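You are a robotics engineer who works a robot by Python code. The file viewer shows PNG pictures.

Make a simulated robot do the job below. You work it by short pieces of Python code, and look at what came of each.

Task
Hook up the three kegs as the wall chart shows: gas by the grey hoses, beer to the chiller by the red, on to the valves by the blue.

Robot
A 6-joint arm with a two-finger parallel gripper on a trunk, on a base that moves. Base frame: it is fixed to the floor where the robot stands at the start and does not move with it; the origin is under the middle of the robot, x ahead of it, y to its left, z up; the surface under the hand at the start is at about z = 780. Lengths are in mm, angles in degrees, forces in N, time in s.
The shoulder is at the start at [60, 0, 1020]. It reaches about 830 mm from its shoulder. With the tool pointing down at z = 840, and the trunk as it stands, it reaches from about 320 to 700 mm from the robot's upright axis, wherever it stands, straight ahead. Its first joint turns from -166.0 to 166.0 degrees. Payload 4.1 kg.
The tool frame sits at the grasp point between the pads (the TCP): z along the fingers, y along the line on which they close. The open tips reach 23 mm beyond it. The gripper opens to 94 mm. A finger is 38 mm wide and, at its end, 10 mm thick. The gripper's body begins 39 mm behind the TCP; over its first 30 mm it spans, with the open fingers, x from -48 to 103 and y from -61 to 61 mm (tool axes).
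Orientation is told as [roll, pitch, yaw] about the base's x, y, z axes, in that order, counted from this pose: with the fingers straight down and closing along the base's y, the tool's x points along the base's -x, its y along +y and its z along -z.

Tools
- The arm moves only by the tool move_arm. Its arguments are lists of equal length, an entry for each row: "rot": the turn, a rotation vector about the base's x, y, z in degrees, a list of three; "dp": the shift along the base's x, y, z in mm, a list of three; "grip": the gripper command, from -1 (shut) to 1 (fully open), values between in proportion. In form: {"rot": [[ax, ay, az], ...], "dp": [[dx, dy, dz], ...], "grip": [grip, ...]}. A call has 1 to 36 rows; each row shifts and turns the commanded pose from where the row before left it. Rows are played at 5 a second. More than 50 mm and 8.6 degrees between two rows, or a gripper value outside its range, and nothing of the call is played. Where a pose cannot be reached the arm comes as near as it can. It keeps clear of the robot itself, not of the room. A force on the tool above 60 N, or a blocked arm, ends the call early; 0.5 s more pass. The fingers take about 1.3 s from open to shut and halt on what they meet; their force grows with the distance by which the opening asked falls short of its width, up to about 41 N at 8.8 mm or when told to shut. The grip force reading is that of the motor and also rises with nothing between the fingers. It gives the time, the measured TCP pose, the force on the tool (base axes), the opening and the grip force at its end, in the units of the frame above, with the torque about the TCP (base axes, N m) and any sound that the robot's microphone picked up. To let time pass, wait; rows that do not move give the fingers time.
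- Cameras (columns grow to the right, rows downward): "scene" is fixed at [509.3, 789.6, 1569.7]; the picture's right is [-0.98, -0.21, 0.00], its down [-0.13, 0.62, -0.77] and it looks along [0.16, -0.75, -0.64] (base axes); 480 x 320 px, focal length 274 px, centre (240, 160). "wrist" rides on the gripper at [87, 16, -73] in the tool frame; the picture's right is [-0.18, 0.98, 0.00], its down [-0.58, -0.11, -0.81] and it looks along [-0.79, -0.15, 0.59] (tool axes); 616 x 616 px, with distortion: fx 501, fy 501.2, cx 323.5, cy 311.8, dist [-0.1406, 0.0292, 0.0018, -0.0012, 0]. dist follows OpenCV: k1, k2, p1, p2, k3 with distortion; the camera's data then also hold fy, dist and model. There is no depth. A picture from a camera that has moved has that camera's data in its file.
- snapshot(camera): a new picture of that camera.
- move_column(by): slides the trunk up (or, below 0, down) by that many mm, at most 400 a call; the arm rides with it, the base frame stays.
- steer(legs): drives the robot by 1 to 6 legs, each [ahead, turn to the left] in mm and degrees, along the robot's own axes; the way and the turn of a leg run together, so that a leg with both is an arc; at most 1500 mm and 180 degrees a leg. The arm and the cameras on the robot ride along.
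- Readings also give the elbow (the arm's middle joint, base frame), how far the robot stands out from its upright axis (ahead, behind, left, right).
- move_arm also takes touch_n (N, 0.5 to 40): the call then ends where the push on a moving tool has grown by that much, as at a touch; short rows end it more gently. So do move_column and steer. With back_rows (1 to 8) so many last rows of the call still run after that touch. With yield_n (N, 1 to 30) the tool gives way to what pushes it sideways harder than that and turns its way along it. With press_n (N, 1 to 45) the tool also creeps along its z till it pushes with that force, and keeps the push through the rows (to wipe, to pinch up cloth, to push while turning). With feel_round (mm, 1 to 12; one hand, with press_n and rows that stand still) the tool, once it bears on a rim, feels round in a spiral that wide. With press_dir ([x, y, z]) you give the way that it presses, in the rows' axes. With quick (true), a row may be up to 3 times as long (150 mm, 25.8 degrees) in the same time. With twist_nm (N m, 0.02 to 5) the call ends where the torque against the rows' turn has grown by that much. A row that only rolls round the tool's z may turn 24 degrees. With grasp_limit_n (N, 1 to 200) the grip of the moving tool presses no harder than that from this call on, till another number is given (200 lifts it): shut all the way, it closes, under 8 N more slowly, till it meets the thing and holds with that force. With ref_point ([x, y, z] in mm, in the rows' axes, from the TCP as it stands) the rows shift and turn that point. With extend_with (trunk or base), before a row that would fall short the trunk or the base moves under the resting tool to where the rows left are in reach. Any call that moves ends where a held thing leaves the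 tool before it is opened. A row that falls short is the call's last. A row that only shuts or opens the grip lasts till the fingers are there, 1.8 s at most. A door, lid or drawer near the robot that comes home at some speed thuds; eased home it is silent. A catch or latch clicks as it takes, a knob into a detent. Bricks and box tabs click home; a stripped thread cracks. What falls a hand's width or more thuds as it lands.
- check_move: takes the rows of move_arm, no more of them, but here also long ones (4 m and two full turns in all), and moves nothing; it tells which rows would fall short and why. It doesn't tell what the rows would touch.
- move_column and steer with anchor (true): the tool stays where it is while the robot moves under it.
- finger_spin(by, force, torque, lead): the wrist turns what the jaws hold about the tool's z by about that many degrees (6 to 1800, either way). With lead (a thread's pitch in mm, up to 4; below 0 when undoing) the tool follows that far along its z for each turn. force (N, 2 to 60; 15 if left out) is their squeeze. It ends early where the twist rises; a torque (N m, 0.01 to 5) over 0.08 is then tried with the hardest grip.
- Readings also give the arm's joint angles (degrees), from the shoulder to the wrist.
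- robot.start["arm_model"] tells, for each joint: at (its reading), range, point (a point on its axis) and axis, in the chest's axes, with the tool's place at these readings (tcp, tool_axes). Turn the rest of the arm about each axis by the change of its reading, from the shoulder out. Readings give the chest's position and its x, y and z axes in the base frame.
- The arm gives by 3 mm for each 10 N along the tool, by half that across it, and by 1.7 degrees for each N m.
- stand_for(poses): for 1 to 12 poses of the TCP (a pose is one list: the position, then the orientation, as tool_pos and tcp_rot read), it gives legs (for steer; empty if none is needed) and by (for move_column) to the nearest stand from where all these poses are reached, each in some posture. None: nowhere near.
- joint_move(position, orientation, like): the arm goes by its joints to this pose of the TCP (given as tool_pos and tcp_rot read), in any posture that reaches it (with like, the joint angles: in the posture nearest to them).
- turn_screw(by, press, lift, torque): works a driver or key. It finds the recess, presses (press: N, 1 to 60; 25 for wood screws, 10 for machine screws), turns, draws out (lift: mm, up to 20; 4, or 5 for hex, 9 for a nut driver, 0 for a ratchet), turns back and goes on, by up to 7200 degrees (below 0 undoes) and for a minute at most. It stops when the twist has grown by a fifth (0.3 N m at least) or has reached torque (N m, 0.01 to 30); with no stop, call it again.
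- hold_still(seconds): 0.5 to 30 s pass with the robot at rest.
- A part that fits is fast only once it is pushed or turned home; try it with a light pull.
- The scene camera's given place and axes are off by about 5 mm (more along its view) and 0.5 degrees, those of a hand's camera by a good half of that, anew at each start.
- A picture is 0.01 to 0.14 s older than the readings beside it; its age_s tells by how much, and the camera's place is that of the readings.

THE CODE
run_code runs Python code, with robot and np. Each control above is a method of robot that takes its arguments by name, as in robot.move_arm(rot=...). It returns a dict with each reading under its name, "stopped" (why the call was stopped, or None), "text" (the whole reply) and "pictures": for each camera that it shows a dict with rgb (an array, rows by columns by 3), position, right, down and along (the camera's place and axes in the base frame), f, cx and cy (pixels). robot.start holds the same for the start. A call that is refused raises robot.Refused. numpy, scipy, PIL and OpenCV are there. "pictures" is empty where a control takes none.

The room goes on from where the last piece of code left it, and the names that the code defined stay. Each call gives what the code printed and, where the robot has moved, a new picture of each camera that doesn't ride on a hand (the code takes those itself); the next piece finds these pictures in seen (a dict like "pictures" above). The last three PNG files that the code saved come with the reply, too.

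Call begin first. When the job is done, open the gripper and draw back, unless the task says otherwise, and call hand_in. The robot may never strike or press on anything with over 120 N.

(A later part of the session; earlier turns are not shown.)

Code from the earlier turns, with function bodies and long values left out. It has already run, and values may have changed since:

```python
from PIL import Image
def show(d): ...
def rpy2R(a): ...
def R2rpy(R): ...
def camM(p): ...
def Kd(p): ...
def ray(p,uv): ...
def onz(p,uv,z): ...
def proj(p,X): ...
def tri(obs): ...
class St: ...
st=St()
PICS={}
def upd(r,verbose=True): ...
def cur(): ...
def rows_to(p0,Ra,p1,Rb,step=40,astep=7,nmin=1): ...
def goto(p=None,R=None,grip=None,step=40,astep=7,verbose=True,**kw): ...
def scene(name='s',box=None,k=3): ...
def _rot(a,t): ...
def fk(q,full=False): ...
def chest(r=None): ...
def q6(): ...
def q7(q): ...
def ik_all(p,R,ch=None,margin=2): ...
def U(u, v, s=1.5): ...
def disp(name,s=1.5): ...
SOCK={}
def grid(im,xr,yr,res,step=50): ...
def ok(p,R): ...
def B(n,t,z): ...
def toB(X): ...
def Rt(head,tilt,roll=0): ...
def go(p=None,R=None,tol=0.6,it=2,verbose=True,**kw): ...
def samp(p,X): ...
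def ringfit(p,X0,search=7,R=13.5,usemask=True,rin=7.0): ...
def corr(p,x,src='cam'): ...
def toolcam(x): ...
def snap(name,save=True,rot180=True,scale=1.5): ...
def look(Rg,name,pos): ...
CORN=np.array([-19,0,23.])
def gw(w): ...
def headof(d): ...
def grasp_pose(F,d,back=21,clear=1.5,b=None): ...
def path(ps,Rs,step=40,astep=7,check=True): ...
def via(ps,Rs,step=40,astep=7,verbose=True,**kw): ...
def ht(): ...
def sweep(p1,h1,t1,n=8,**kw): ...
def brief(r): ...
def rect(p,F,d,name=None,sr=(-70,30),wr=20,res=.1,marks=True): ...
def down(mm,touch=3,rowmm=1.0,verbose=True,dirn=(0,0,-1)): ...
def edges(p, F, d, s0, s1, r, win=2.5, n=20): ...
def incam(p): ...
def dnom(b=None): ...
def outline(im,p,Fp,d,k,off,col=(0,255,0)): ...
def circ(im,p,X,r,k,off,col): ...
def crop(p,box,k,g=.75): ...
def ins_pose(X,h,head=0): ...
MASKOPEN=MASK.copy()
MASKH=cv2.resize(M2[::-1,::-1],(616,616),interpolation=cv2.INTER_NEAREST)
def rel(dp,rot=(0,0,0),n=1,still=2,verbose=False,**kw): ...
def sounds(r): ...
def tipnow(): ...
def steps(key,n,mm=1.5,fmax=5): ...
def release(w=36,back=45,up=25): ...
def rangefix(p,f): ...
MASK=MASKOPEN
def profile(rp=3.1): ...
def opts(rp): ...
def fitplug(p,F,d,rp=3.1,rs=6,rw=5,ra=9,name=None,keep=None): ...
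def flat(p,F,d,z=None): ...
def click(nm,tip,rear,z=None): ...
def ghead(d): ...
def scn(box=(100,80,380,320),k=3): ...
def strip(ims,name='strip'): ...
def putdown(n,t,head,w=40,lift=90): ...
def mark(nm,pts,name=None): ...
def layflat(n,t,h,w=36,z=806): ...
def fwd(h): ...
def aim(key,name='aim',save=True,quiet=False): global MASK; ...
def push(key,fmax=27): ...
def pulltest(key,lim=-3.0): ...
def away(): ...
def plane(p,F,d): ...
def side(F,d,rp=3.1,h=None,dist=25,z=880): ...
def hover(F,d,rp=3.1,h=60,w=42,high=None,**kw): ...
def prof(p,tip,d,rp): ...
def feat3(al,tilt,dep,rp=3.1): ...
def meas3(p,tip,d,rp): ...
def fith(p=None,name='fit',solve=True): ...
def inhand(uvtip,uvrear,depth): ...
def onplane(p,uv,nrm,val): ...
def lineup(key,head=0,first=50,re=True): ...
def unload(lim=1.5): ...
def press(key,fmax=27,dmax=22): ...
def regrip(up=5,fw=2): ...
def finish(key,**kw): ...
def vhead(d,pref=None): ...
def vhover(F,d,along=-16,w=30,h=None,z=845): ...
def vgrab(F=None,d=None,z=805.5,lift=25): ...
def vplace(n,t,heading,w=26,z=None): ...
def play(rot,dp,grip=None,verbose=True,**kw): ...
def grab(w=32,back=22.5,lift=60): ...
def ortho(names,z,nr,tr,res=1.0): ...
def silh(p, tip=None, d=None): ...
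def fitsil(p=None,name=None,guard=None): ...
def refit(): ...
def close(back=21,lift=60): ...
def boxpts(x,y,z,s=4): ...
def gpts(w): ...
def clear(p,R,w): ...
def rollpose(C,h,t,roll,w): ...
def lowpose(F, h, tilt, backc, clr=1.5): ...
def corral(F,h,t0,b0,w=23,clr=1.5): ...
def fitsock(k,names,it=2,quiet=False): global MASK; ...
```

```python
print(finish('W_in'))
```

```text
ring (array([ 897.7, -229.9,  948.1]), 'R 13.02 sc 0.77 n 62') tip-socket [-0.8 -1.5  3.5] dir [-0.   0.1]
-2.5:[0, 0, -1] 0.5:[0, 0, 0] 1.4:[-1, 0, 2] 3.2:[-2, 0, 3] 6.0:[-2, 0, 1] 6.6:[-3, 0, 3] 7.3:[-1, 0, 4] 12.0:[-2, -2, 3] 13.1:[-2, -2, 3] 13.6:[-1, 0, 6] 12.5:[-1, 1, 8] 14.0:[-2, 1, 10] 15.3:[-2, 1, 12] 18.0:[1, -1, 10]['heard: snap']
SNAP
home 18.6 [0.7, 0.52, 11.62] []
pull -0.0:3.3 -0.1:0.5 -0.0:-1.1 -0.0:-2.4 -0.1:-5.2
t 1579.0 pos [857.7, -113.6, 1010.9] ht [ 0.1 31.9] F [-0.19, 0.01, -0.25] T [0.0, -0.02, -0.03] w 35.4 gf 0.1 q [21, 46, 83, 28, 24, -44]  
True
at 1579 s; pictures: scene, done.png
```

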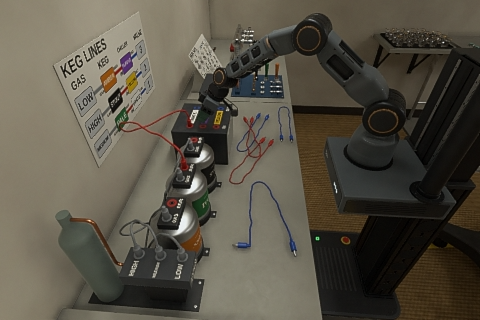

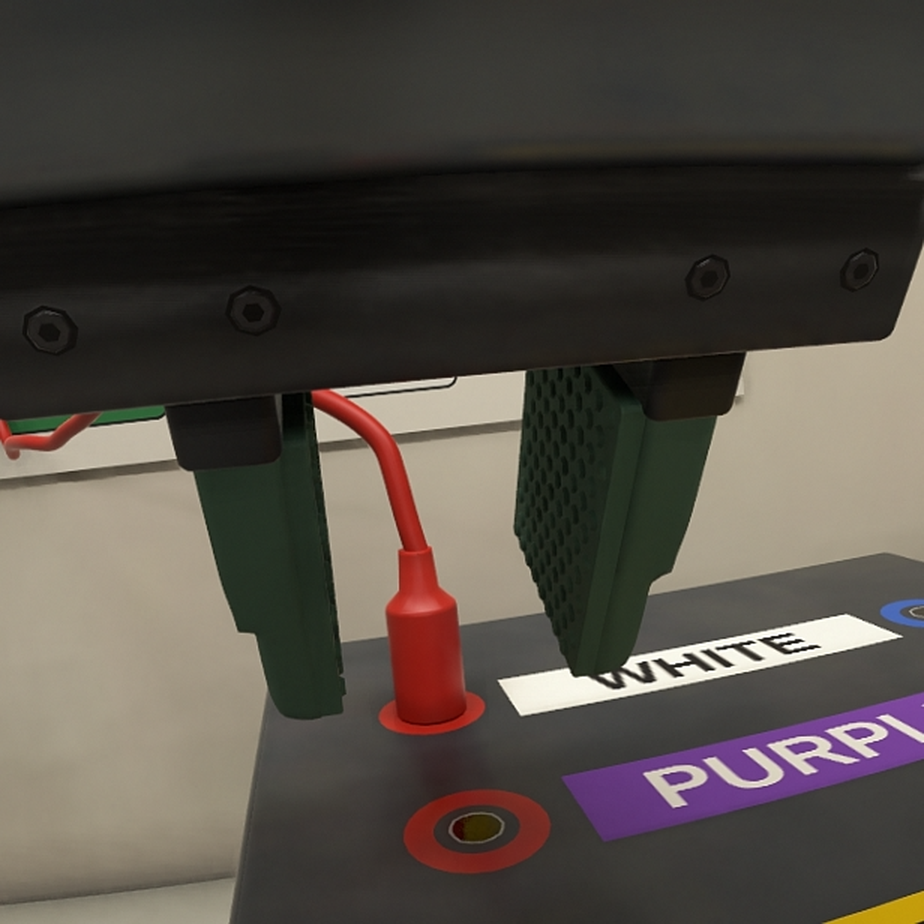

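```python
sweep(B(740,-230,1070),0,20,step=25,grip=1,verbose=False)
sweep(B(590,-180,1000),0,-22,step=30,grip=1,verbose=False); snap('b1',save=False)
sweep(B(560,-330,980),-10,-22,step=30,grip=1,verbose=False); snap('b2')
sweep(B(570,-470,990),-25,-18,step=30,grip=1); snap('b3')
def osave(names,z,nr,tr,res,name='o'):
    im=ortho(names,z,nr,tr,res)
    Image.fromarray(im).save(name+'.png') if isinstance(im,np.ndarray) else im.save(name+'.png')
osave(['b1','b2','b3'],786,(420,780),(-680,-30),0.55)
```

```text
B [ 569.3 -469.9  989.7] t 1587.5 pos [627.8, -388.3, 989.7] ht [-24.7 -18.2] F [0.0, -0.6, 0.3] T [0.02, 0.02, 0.01] w 94.2 gf 0.0 q [50, 56, 63, -8, 77, -22]
at 1588 s; pictures: scene, b2.png, b3.png, o.png
```

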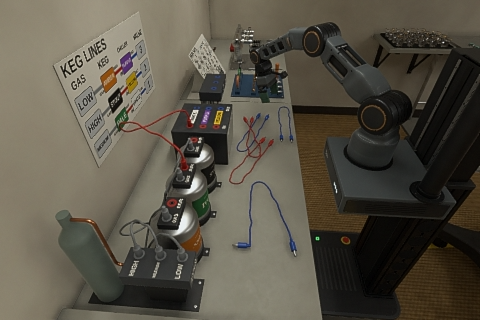

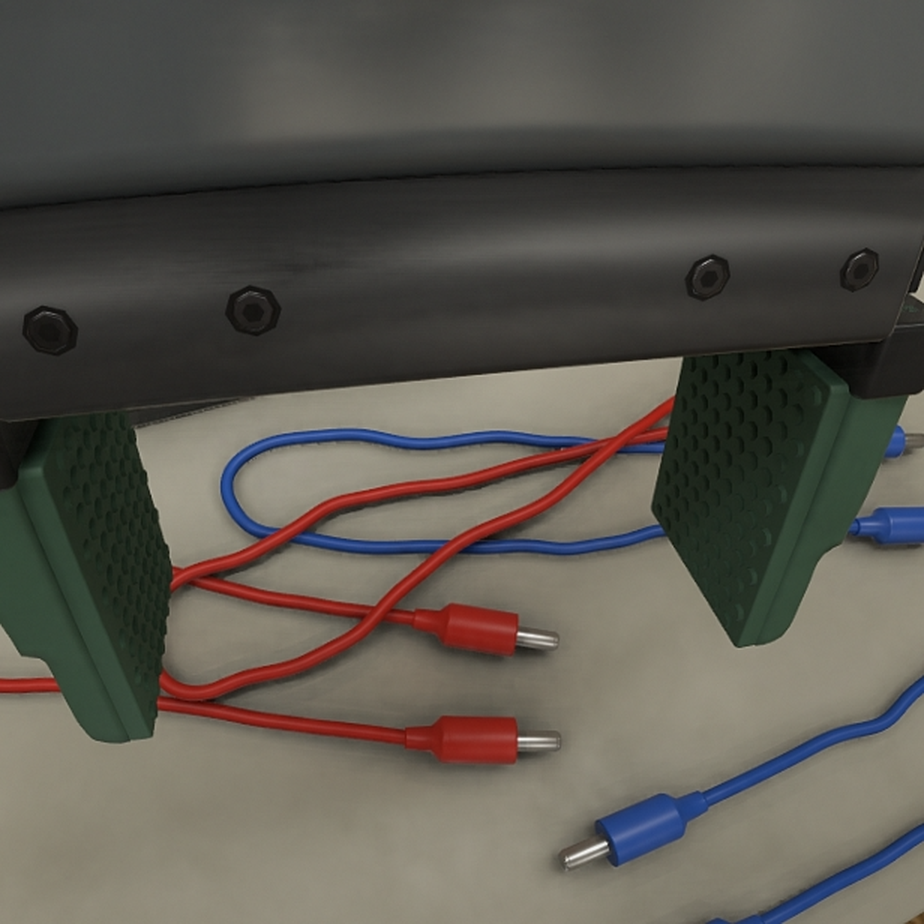

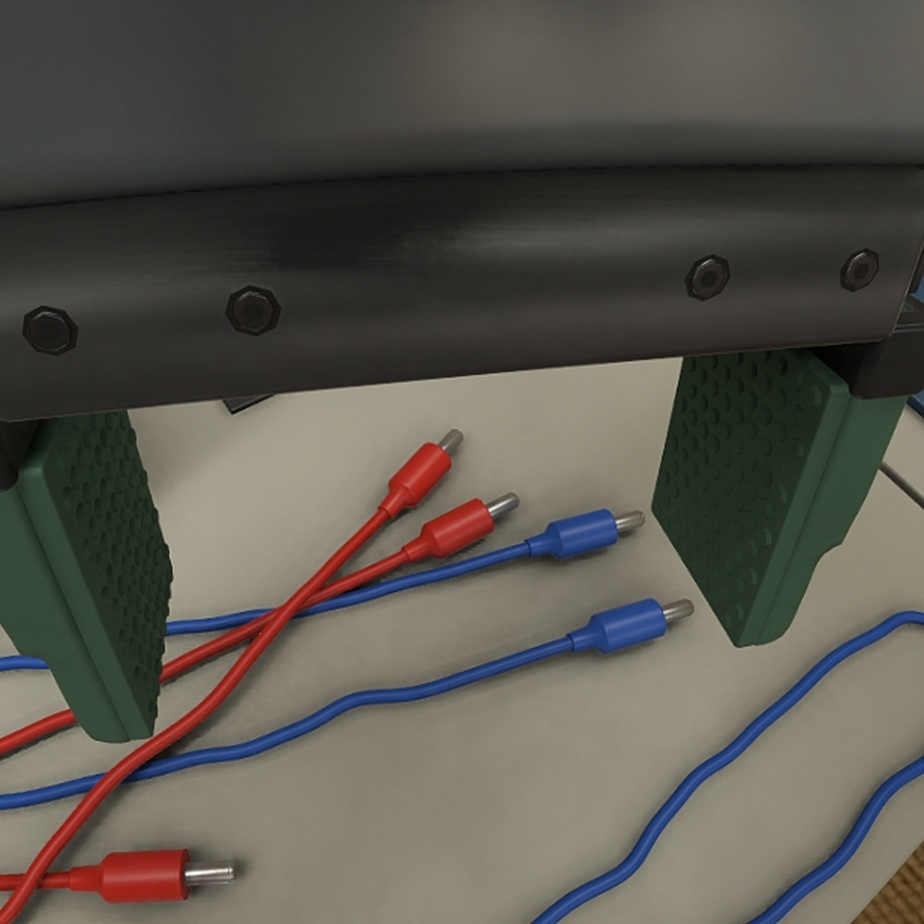

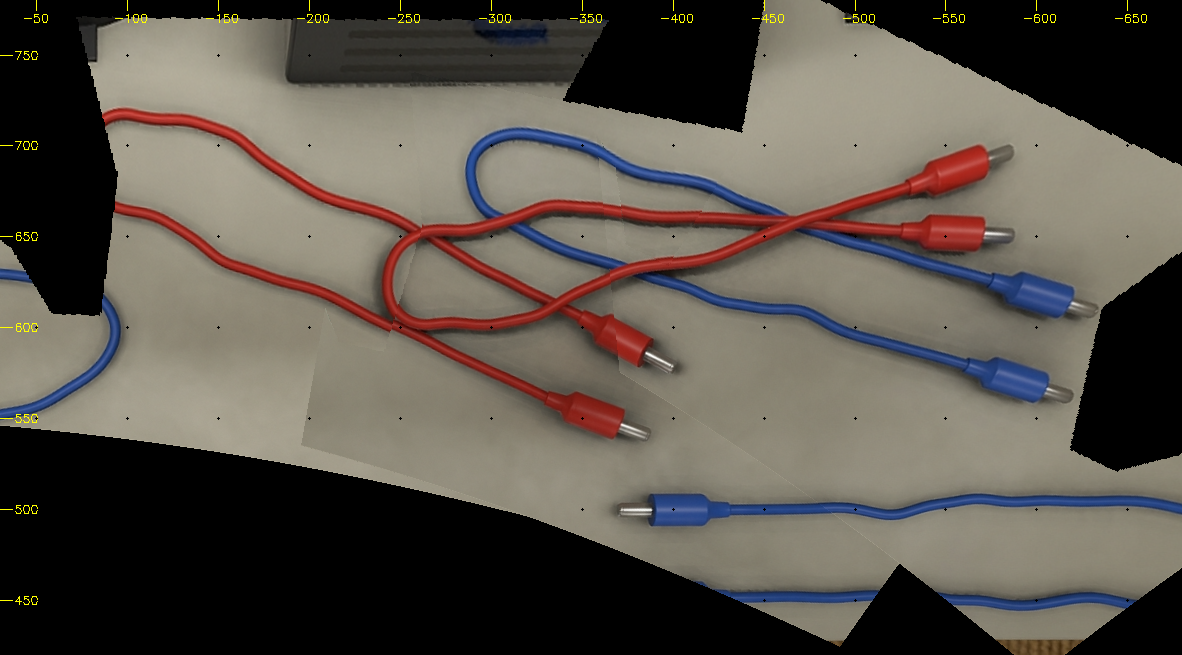

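```python
F,d=click('b3',(459,432),(386,514))
sweep(B(620,-500,980),50,-30,step=25,grip=gw(36),verbose=False)
hover(F,d,rp=3.9,w=32)
```

```text
plug F [ 689.7 -568.5  788. ] head -69.8 len 60.6
fit [ 0.8 -0.9 -0.7] 0.452 [ 689.  -569.6  788. ] -70.4
at 1596 s; pictures: scene, hv.png, fit.png
```

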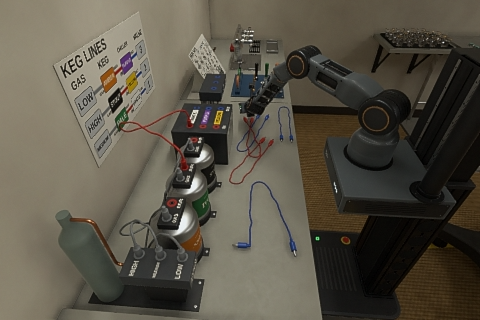

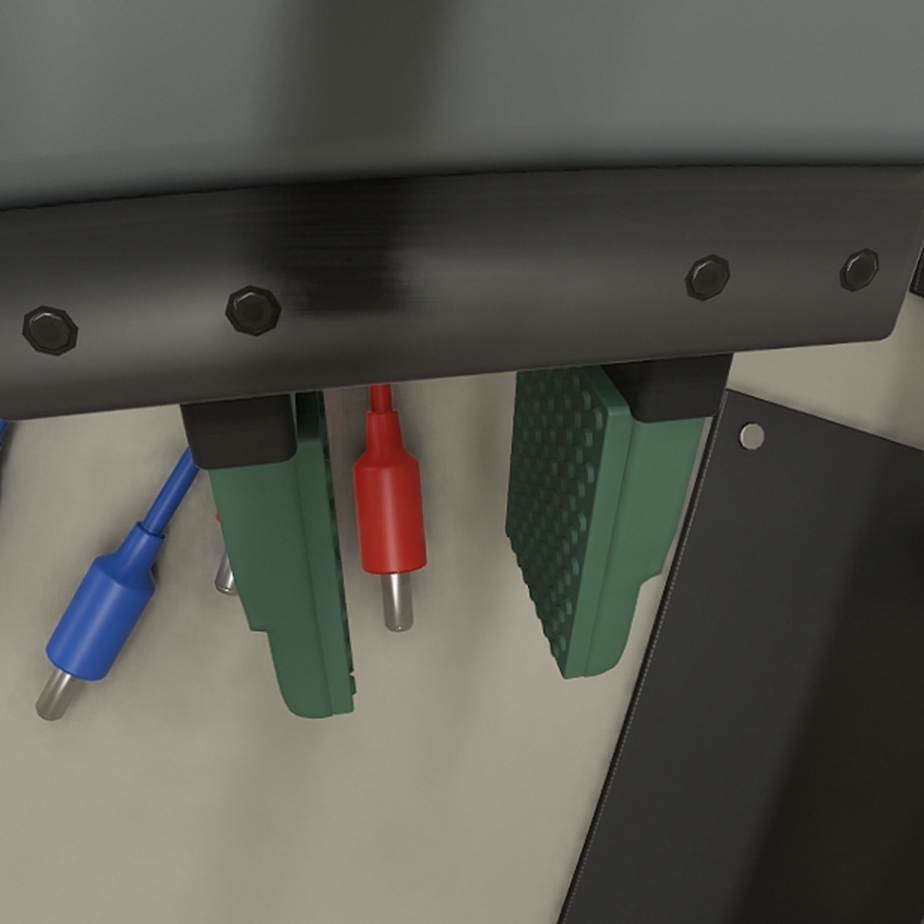

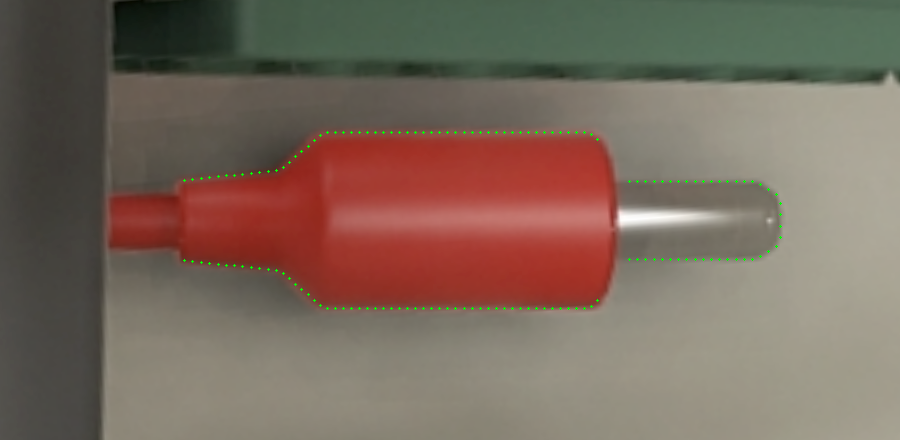

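```python
grab(w=27,back=21)
```

```text
fit [ 0.7  0.8 -0.1] 0.46
  [stop] stopped in row 3: the force on the tool changed by as much a
corner z 789.5 F [0.0, -0.7, 1.1]
Traceback (most recent call last):
  File "code149", line 1, in <module>
    grab(w=27,back=21)
    ~~~~^^^^^^^^^^^^^^
  File "code77", line 23, in grab
    if not 777<(p+R@CORN)[2]<782.5: snap('hv'); raise RuntimeError('touch at odd height')
                                                ^^^^^^^^^^^^^^^^^^^^^^^^^^^^^^^^^^^^^^^^^
RuntimeError: touch at odd height
at 1600 s; pictures: scene, hv.png
```

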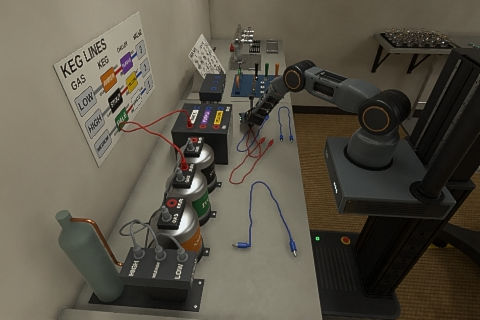

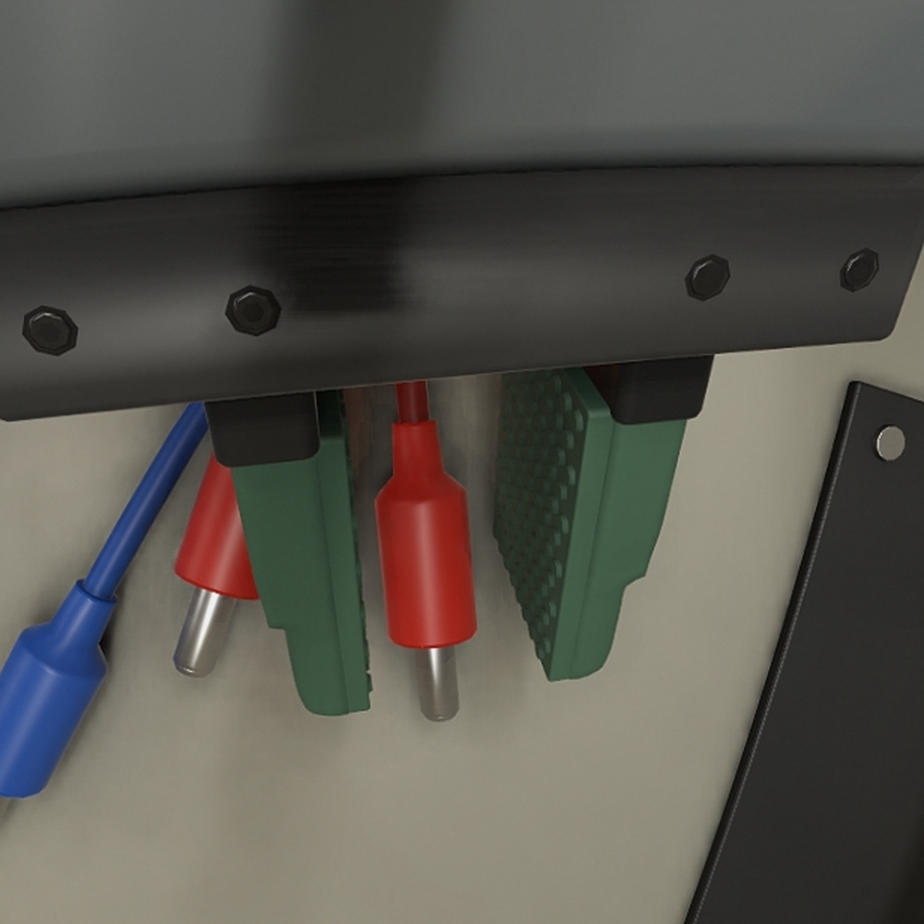

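```python
h=ht()[0]; F=st.F.copy(); d=st.dw.copy()
p,R=lowpose(F,h,-40,21,clr=14); via([p],[R],step=5,astep=4,verbose=False)
p,R=lowpose(F,h,-40,21,clr=2); r=via([p],[R],step=2,touch_n=3)
rel([0,0,0],grip=-1,still=4,verbose=True); rel([0,0,12],n=2)
Fc=B(700,-625,788); h2=100
p,R=lowpose(Fc,h2,-40,21,clr=14); r=via([p],[R],step=8,astep=3,touch_n=3)
p,R=lowpose(Fc,h2,-40,21,clr=2); r=via([p],[R],step=2,touch_n=3)
rel([0,0,0],grip=gw(24),still=4); snap('hv0')
```

```text
B [ 683.8 -548.7  811.9] t 1603.5 pos [751.9, -450.8, 811.9] ht [109.2 -40.1] F [0.48, -0.06, -0.2] T [0.0, 0.04, -0.04] w 27.1 gf 0.0 q [45, 80, 57, -70, 18, -90]  
t 1605.1 pos [751.9, -450.9, 811.9] ht [109.2 -40.1] F [0.13, -0.03, 0.1] T [-0.03, -0.03, 0.01] w 15.9 gf 40.8 q [45, 80, 57, -70, 18, -90]  
Traceback (most recent call last):
  File "code150", line 6, in <module>
    p,R=lowpose(Fc,h2,-40,21,clr=14); r=via([p],[R],step=8,astep=3,touch_n=3)
                                        ~~~^^^^^^^^^^^^^^^^^^^^^^^^^^^^^^^^^^
  File "code19", line 22, in via
    rot,dp=path(ps,Rs,step,astep)
           ~~~~^^^^^^^^^^^^^^^^^^
  File "code19", line 17, in path
    if not s: raise RuntimeError('no IK on the way at %s'%toB(p0))
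              ^^^^^^^^^^^^^^^^^^^^^^^^^^^^^^^^^^^^^^^^^^^^^^^^^^^^
RuntimeError: no IK on the way at [ 696.3 -604.1  823.8]
at 1606 s; pictures: scene
```

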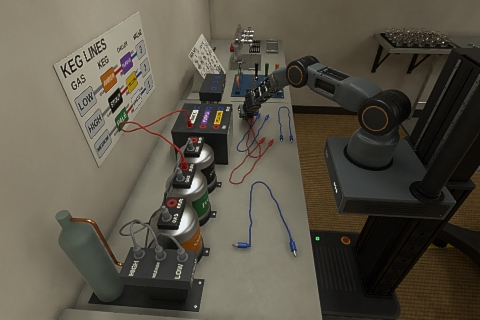

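```python
upd(robot.move_column(by=-110,anchor=True))
Fc=B(700,-622,788); h2=103
p,R=lowpose(Fc,h2,-40,21,clr=14); r=via([p],[R],step=8,astep=3,touch_n=3)
p,R=lowpose(Fc,h2,-40,21,clr=2); r=via([p],[R],step=2,touch_n=3)
rel([0,0,0],grip=gw(24),still=4); snap('hv0')
```

```text
t 1608.2 pos [749.9, -450.9, 823.7] ht [109.2 -40.1] F [-0.3, 0.1, 1.1] T [0.0, 0.05, 0.01] w 15.9 gf 41.5 q [45, 62, 69, -56, 20, -106]  
B [ 695.1 -600.   824.5] t 1611.2 pos [770.1, -500.1, 824.5] ht [103.5 -39.9] F [-0.06, 0.35, -0.05] T [-0.02, -0.01, 0.04] w 15.9 gf 40.8 q [46, 74, 45, -39, 31, -121]  
  [stop] stopped in row 7: the force on the tool changed by as much a
B [ 696.2 -600.9  816.5] t 1613.1 pos [771.3, -500.9, 816.5] ht [103.  -39.9] F [-0.3, 0.2, -0.3] T [-0.01, 0.0, 0.02] w 15.9 gf 41.2 q [46, 76, 43, -39, 32, -121] STOP: stopped in row 7: the force on the tool changed by as much as was asked; the commanded pose now lies on the row's line, as far along as the tool got
   >> stopped in row 7: the force on the tool changed by as much as was asked; the commanded pose now lies on the row's line, as far along as the tool got
at 1615 s; pictures: scene, hv0.png
```

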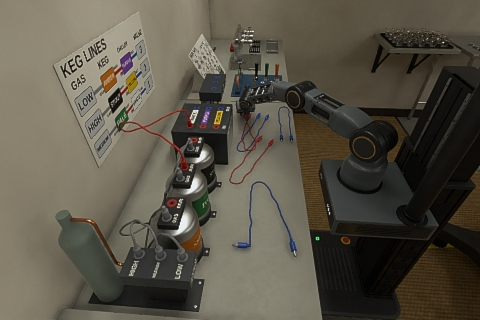

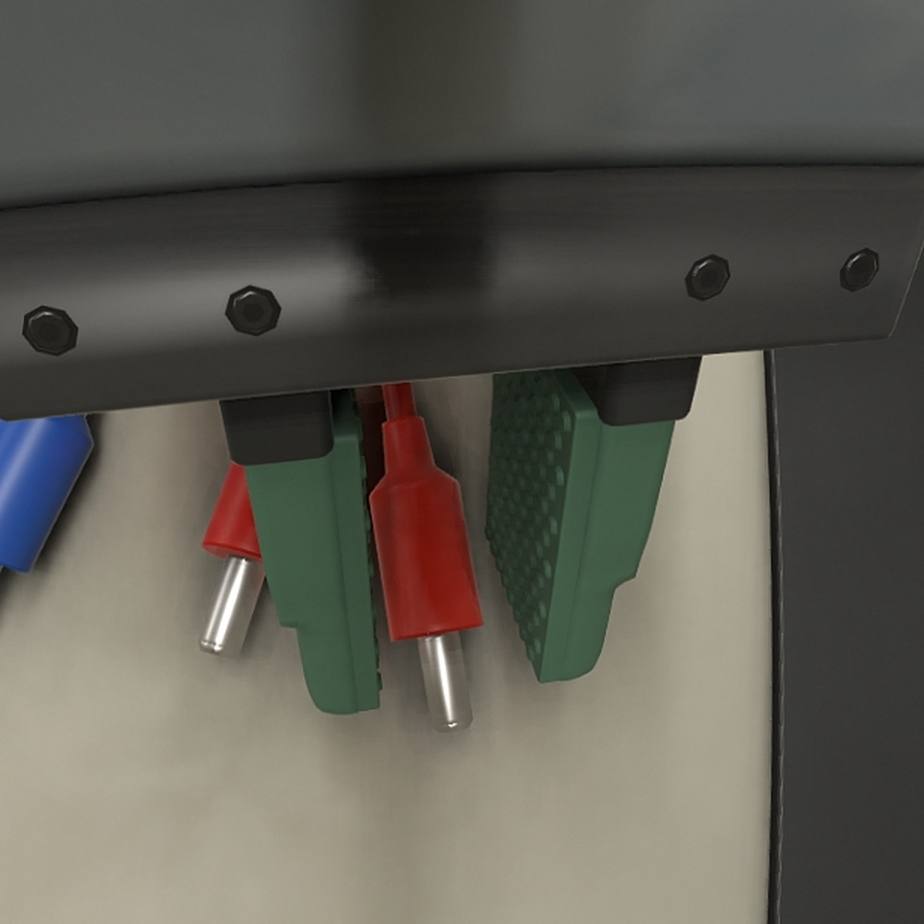

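```python
r=down(6,verbose=False); print(toB(cur()[0]))
rel([0,0,0],grip=-1,still=4,verbose=True); rel([0,0,30],n=4); snap('hv0')
r=sweep(B(640,-520,960),80,-35,step=20,touch_n=3)
upd(robot.move_column(by=110,anchor=True))
a=scn((190,60,340,240),4)
r=sweep(B(570,-380,1130),10,-10,step=20,touch_n=3)
b=scn((190,60,340,240),4)
strip([a,b])
```

```text
[ 695.3 -603.4  811. ]
t 1617.8 pos [771.6, -501.4, 812.8] ht [102.6 -40. ] F [-0.33, -0.21, 0.63] T [-0.03, 0.04, -0.02] w 16.4 gf 41.2 q [46, 77, 42, -39, 31, -120]  
B [ 641.3 -521.5  960.4] t 1626.0 pos [706.1, -429.6, 960.4] ht [ 80.5 -35.3] F [-0.03, 0.13, 0.19] T [0.01, -0.01, 0.01] w 16.4 gf 40.8 q [42, 46, 72, -40, 49, -99]  
t 1628.3 pos [706.2, -429.2, 960.2] ht [ 80.5 -35.4] F [0.3, 0.3, 0.1] T [0.01, 0.01, 0.0] w 16.4 gf 40.8 q [42, 57, 72, -48, 41, -88]  
B [ 571.1 -377.9 1131.1] t 1638.2 pos [617.1, -296.9, 1131.1] ht [ 9.8 -9.6] F [0.4, -0.26, -0.04] T [0.0, 0.05, -0.04] w 16.4 gf 41.3 q [43, 26, 89, -8, 71, -50]
at 1639 s; pictures: scene, hv0.png, strip.png
```

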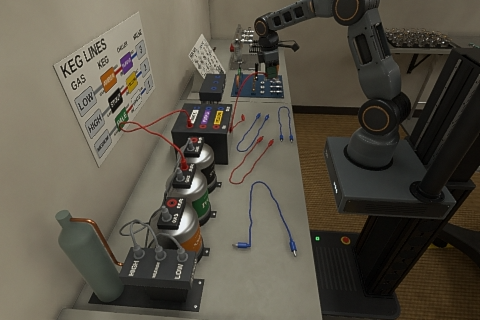

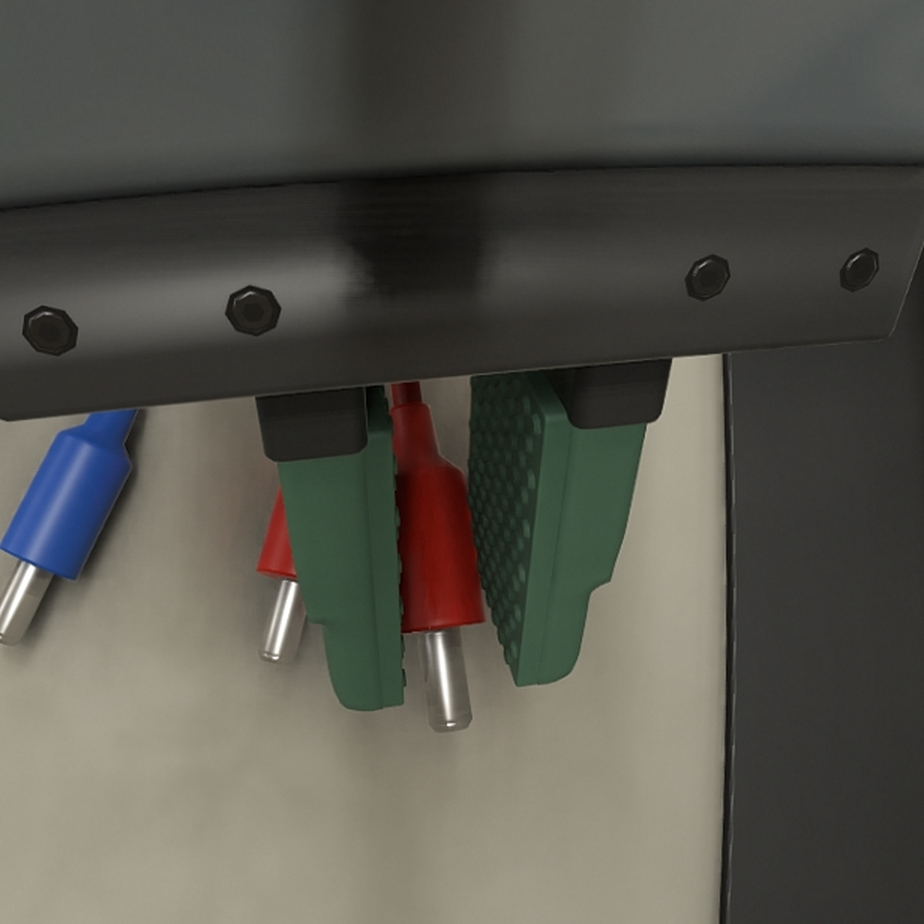

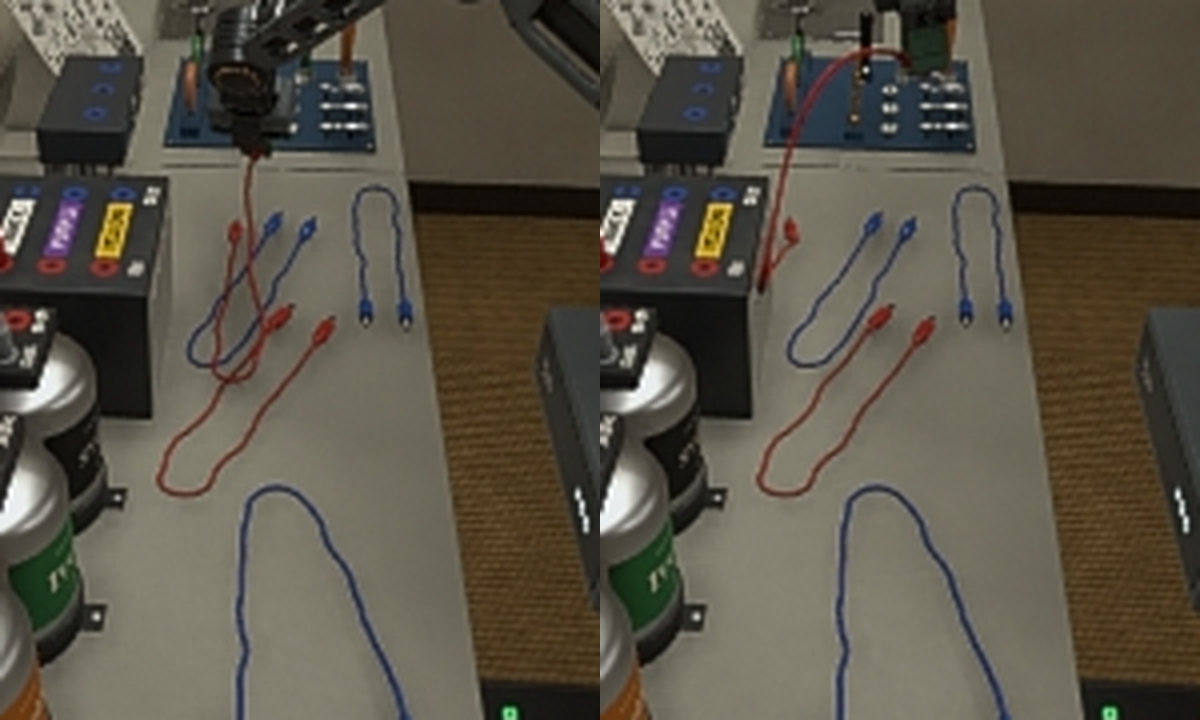

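```python
r=sweep(B(520,-240,1030),-40,-25,step=20,touch_n=3)
a=scn((190,60,340,240),4)
p,R=lowpose(B(505,-120,788),-72,-40,21,clr=40)
r=sweep(p,-72,-40,step=20,touch_n=3)
b=scn((190,60,340,240),4)
strip([a,b]); snap('hv0')
```

```text
B [ 520.1 -240.  1030.7] t 1647.2 pos [547.9, -167.2, 1030.7] ht [-39.9 -25. ] F [-0.19, 0.16, -0.74] T [0.02, 0.04, -0.01] w 16.4 gf 41.3 q [37, 25, 113, 2, 67, 2]  
B [ 510.9 -141.2  848.6] t 1656.1 pos [525.3, -70.6, 848.6] ht [-72.3 -39.9] F [0.26, 0.32, -0.5] T [-0.04, -0.03, 0.01] w 16.4 gf 40.8 q [35, 53, 116, 31, 49, 9]
at 1656 s; pictures: scene, strip.png, hv0.png
```

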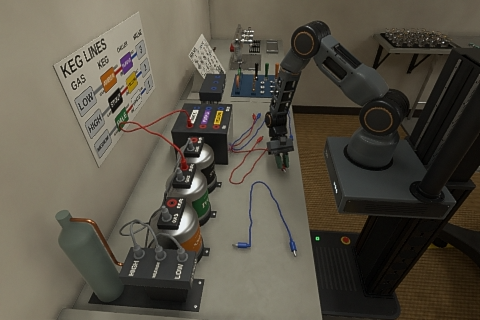

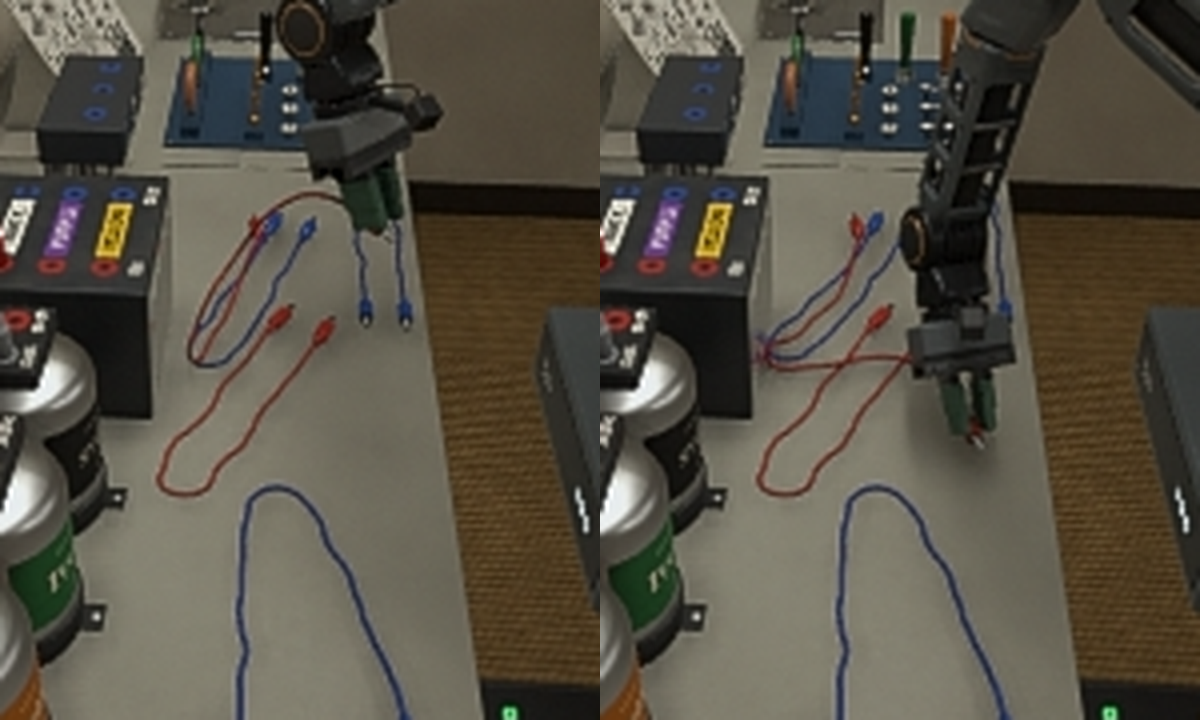

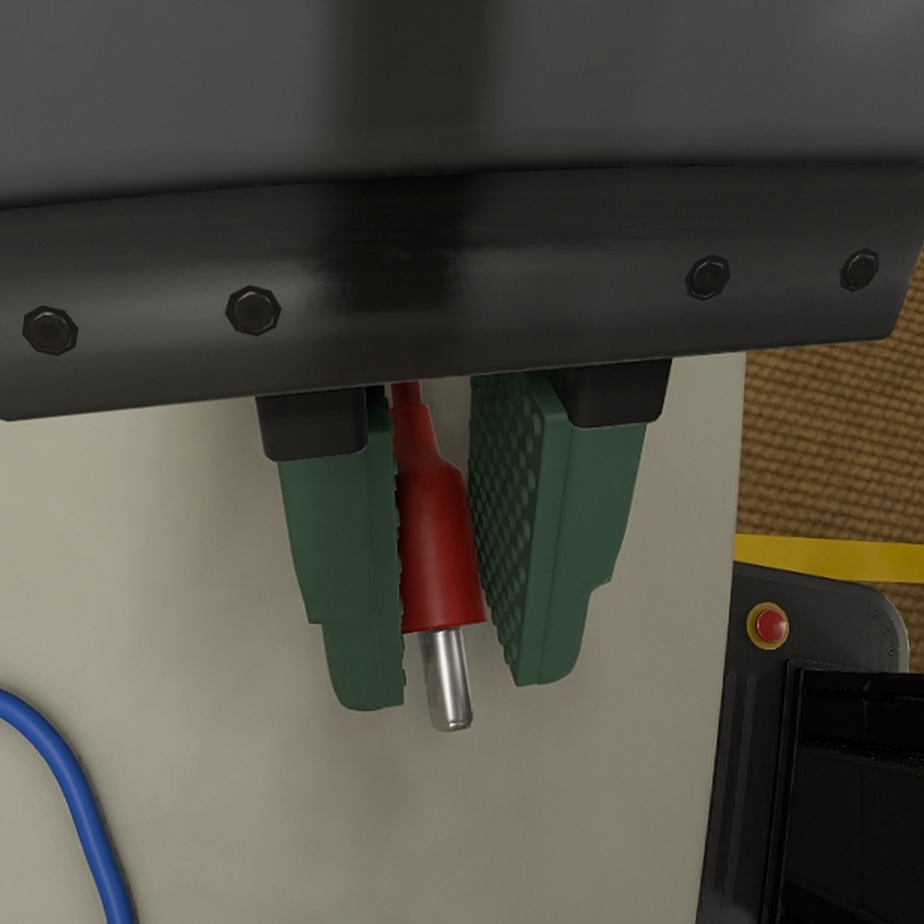

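```python
Fc=B(500,-125,788); h=-42; d0=fwd(h+180)
p,R=lowpose(Fc,h,-40,19,clr=15); r=via([p],[R],step=8,astep=4,touch_n=3)
p,R=lowpose(Fc,h,-40,19,clr=1.5); r=via([p],[R],step=2,touch_n=3)
rel([0,0,0],grip=gw(23),still=4); snap('hv0')
r=corral(Fc,h,-40,21,clr=3)
p=snap('hv')
F2,d2,sc,x=fitplug(p,Fc,d0,3.9,name='fit',ra=15); F2,d2=flat(p,F2,d2); print(x,sc,toB(F2),headof(d2))
pp,R=cur(); print('back',(F2-(pp+R@CORN))@d0,'corner z',(pp+R@CORN)[2])
```

```text
B [ 513.6 -138.3  825. ] t 1658.3 pos [527.6, -67.3, 825.0] ht [-41.7 -40.5] F [-0.35, 0.08, -0.19] T [0.02, 0.0, -0.03] w 16.4 gf 41.4 q [26, 59, 108, 12, 53, 4]  
B [ 514.9 -136.5  811.9] t 1660.7 pos [528.7, -65.4, 811.9] ht [-41.8 -40. ] F [-0.29, 0.22, 0.22] T [0.01, 0.0, -0.04] w 16.4 gf 40.9 q [26, 61, 106, 13, 52, 4]  
B [ 524.8 -145.8  810.5] t 1664.8 pos [539.7, -73.2, 810.5] ht [-41.7 -59.6] F [-0.36, -0.31, 0.67] T [0.01, 0.0, -0.03] w 22.7 gf 0.1 q [28, 73, 89, 12, 78, 4]  
[ -5.8  -2.6 -12.2] 0.2915123386160776 [ 508.1 -125.4  788. ] 125.60008110915169
back 15.770321443390738 corner z 782.4735346176851
at 1665 s; pictures: scene, hv0.png, hv.png, fit.png
```

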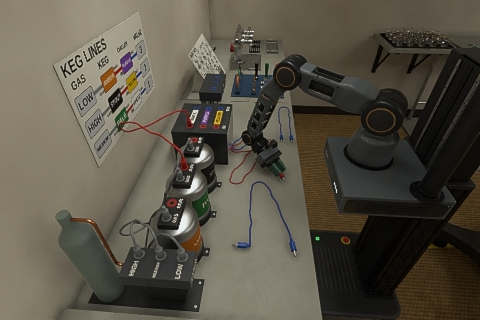

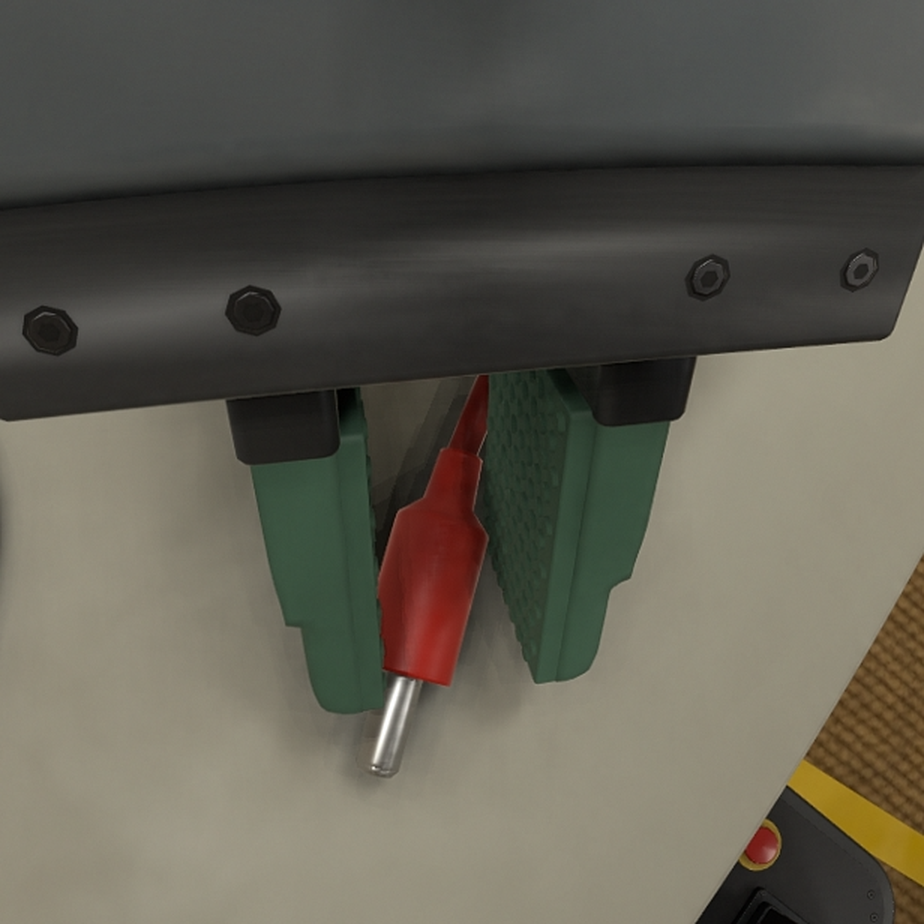

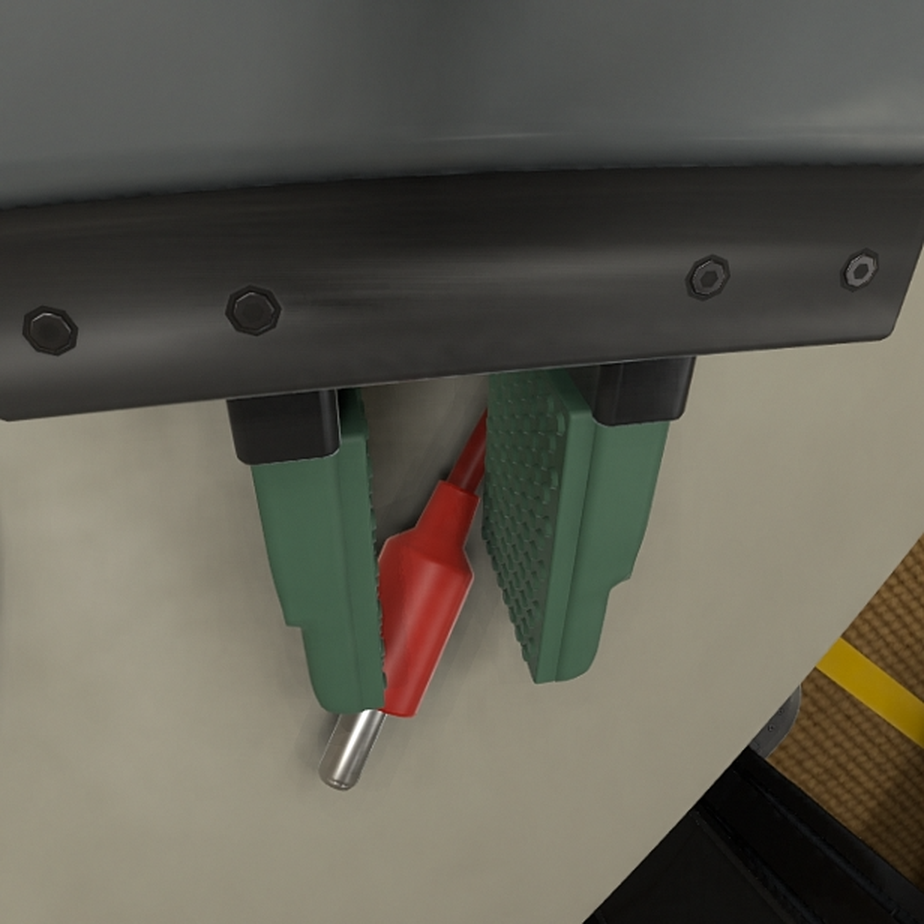

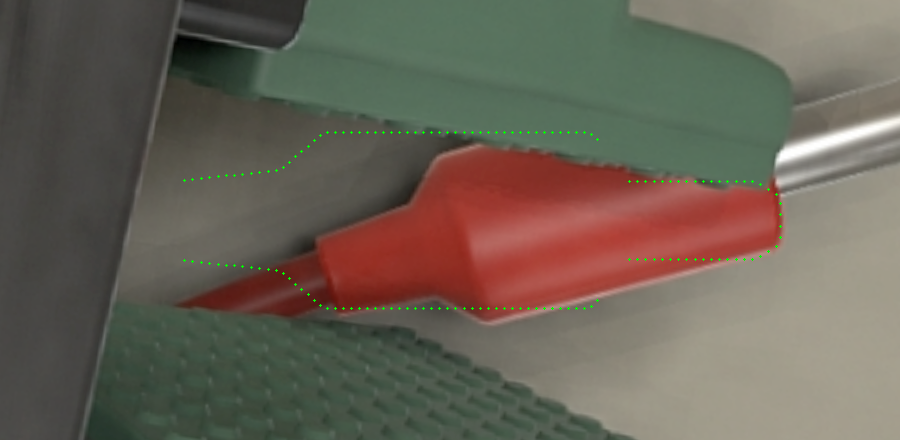

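```python
F,d=click('hv',(335,788),(461,486),z=790)
h2=headof(d)-180
p,R=lowpose(F,h2,-60,21,clr=4); r=via([p],[R],step=4,astep=3,touch_n=4,grip=gw(27))
snap('hv0')
```

```text
plug F [ 504.7 -110.7  790. ] head 110.4 len 62.2
B [ 513.7 -141.2  811.3] t 1667.6 pos [528.1, -70.2, 811.3] ht [-69.7 -60.1] F [0.03, -0.07, 0.24] T [-0.04, -0.01, -0.01] w 26.6 gf 0.0 q [37, 70, 98, 30, 70, 7]
at 1668 s; pictures: scene, hv0.png
```

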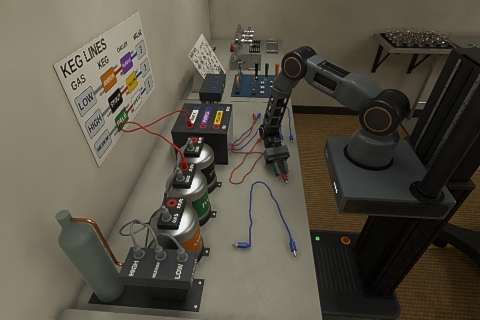

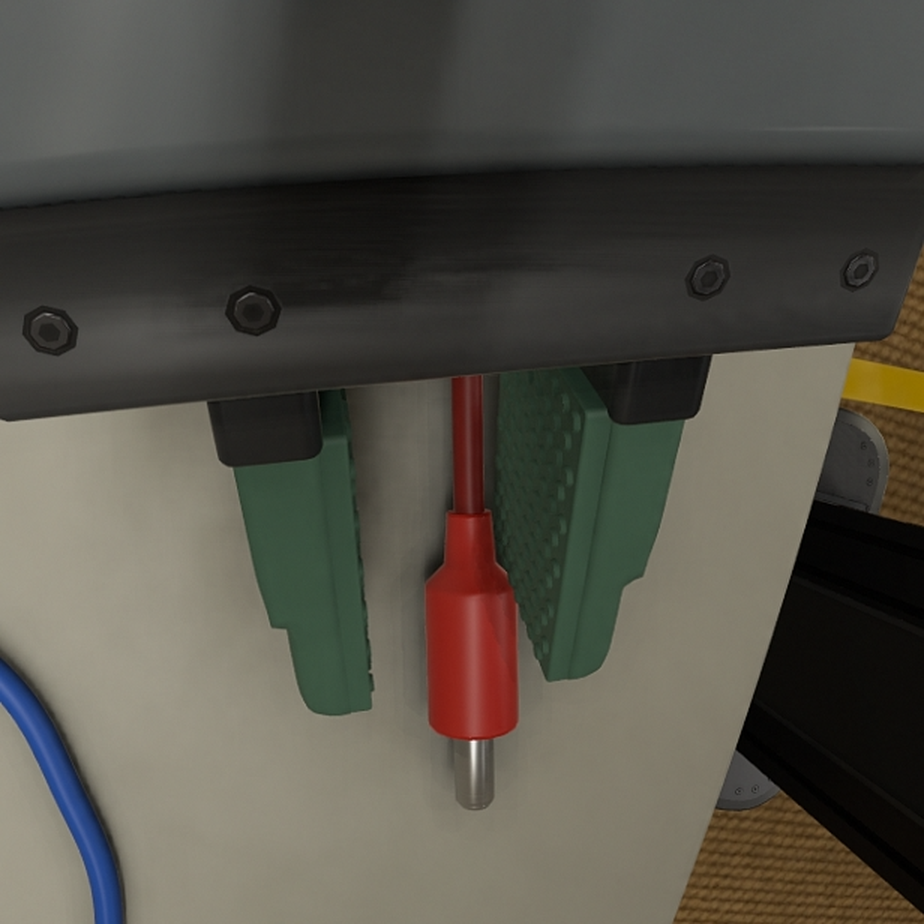

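```python
def follow(F,d,rp,tol=2,it=3,ra=6):
    for i in range(it):
        p=snap('hv0',save=False)
        F,d,sc,x=fitplug(p,F,d,rp,name='fit',ra=ra,rs=8); F,d=flat(p,F,d)
        pp,R=cur(); d0=-fwd(ht()[0]); back=(F-(pp+R@CORN))@d0
        print(x,round(sc,2),toB(F),round(headof(d),1),'back %.1f corner z %.1f'%(back,(pp+R@CORN)[2]))
        if abs(back-21)<tol or sc<.36: break
        rel((back-21)*d0,n=max(2,int(abs(back-21)/3)),still=2)
    st.F,st.dw,st.rp=F,d,rp; return back,sc
F,d=click('hv0',(475,808),(468,513),z=788)
follow(F,d,3.9); snap('hv0')
```

```text
plug F [492.  -97.8 788. ] head 107.0 len 61.1
[ 0.  -0.  -0.2] 0.45 [492.1 -97.8 788. ] 106.8 back 37.8 corner z 783.4
[13.  -0.8  1.4] 0.46 [488.8 -85.2 788. ] 108.3 back 33.3 corner z 783.8
[ 5.5 -1.7  3. ] 0.45 [488.2 -79.7 788. ] 111.3 back 26.2 corner z 784.6
at 1671 s; pictures: scene, fit.png, hv0.png
```

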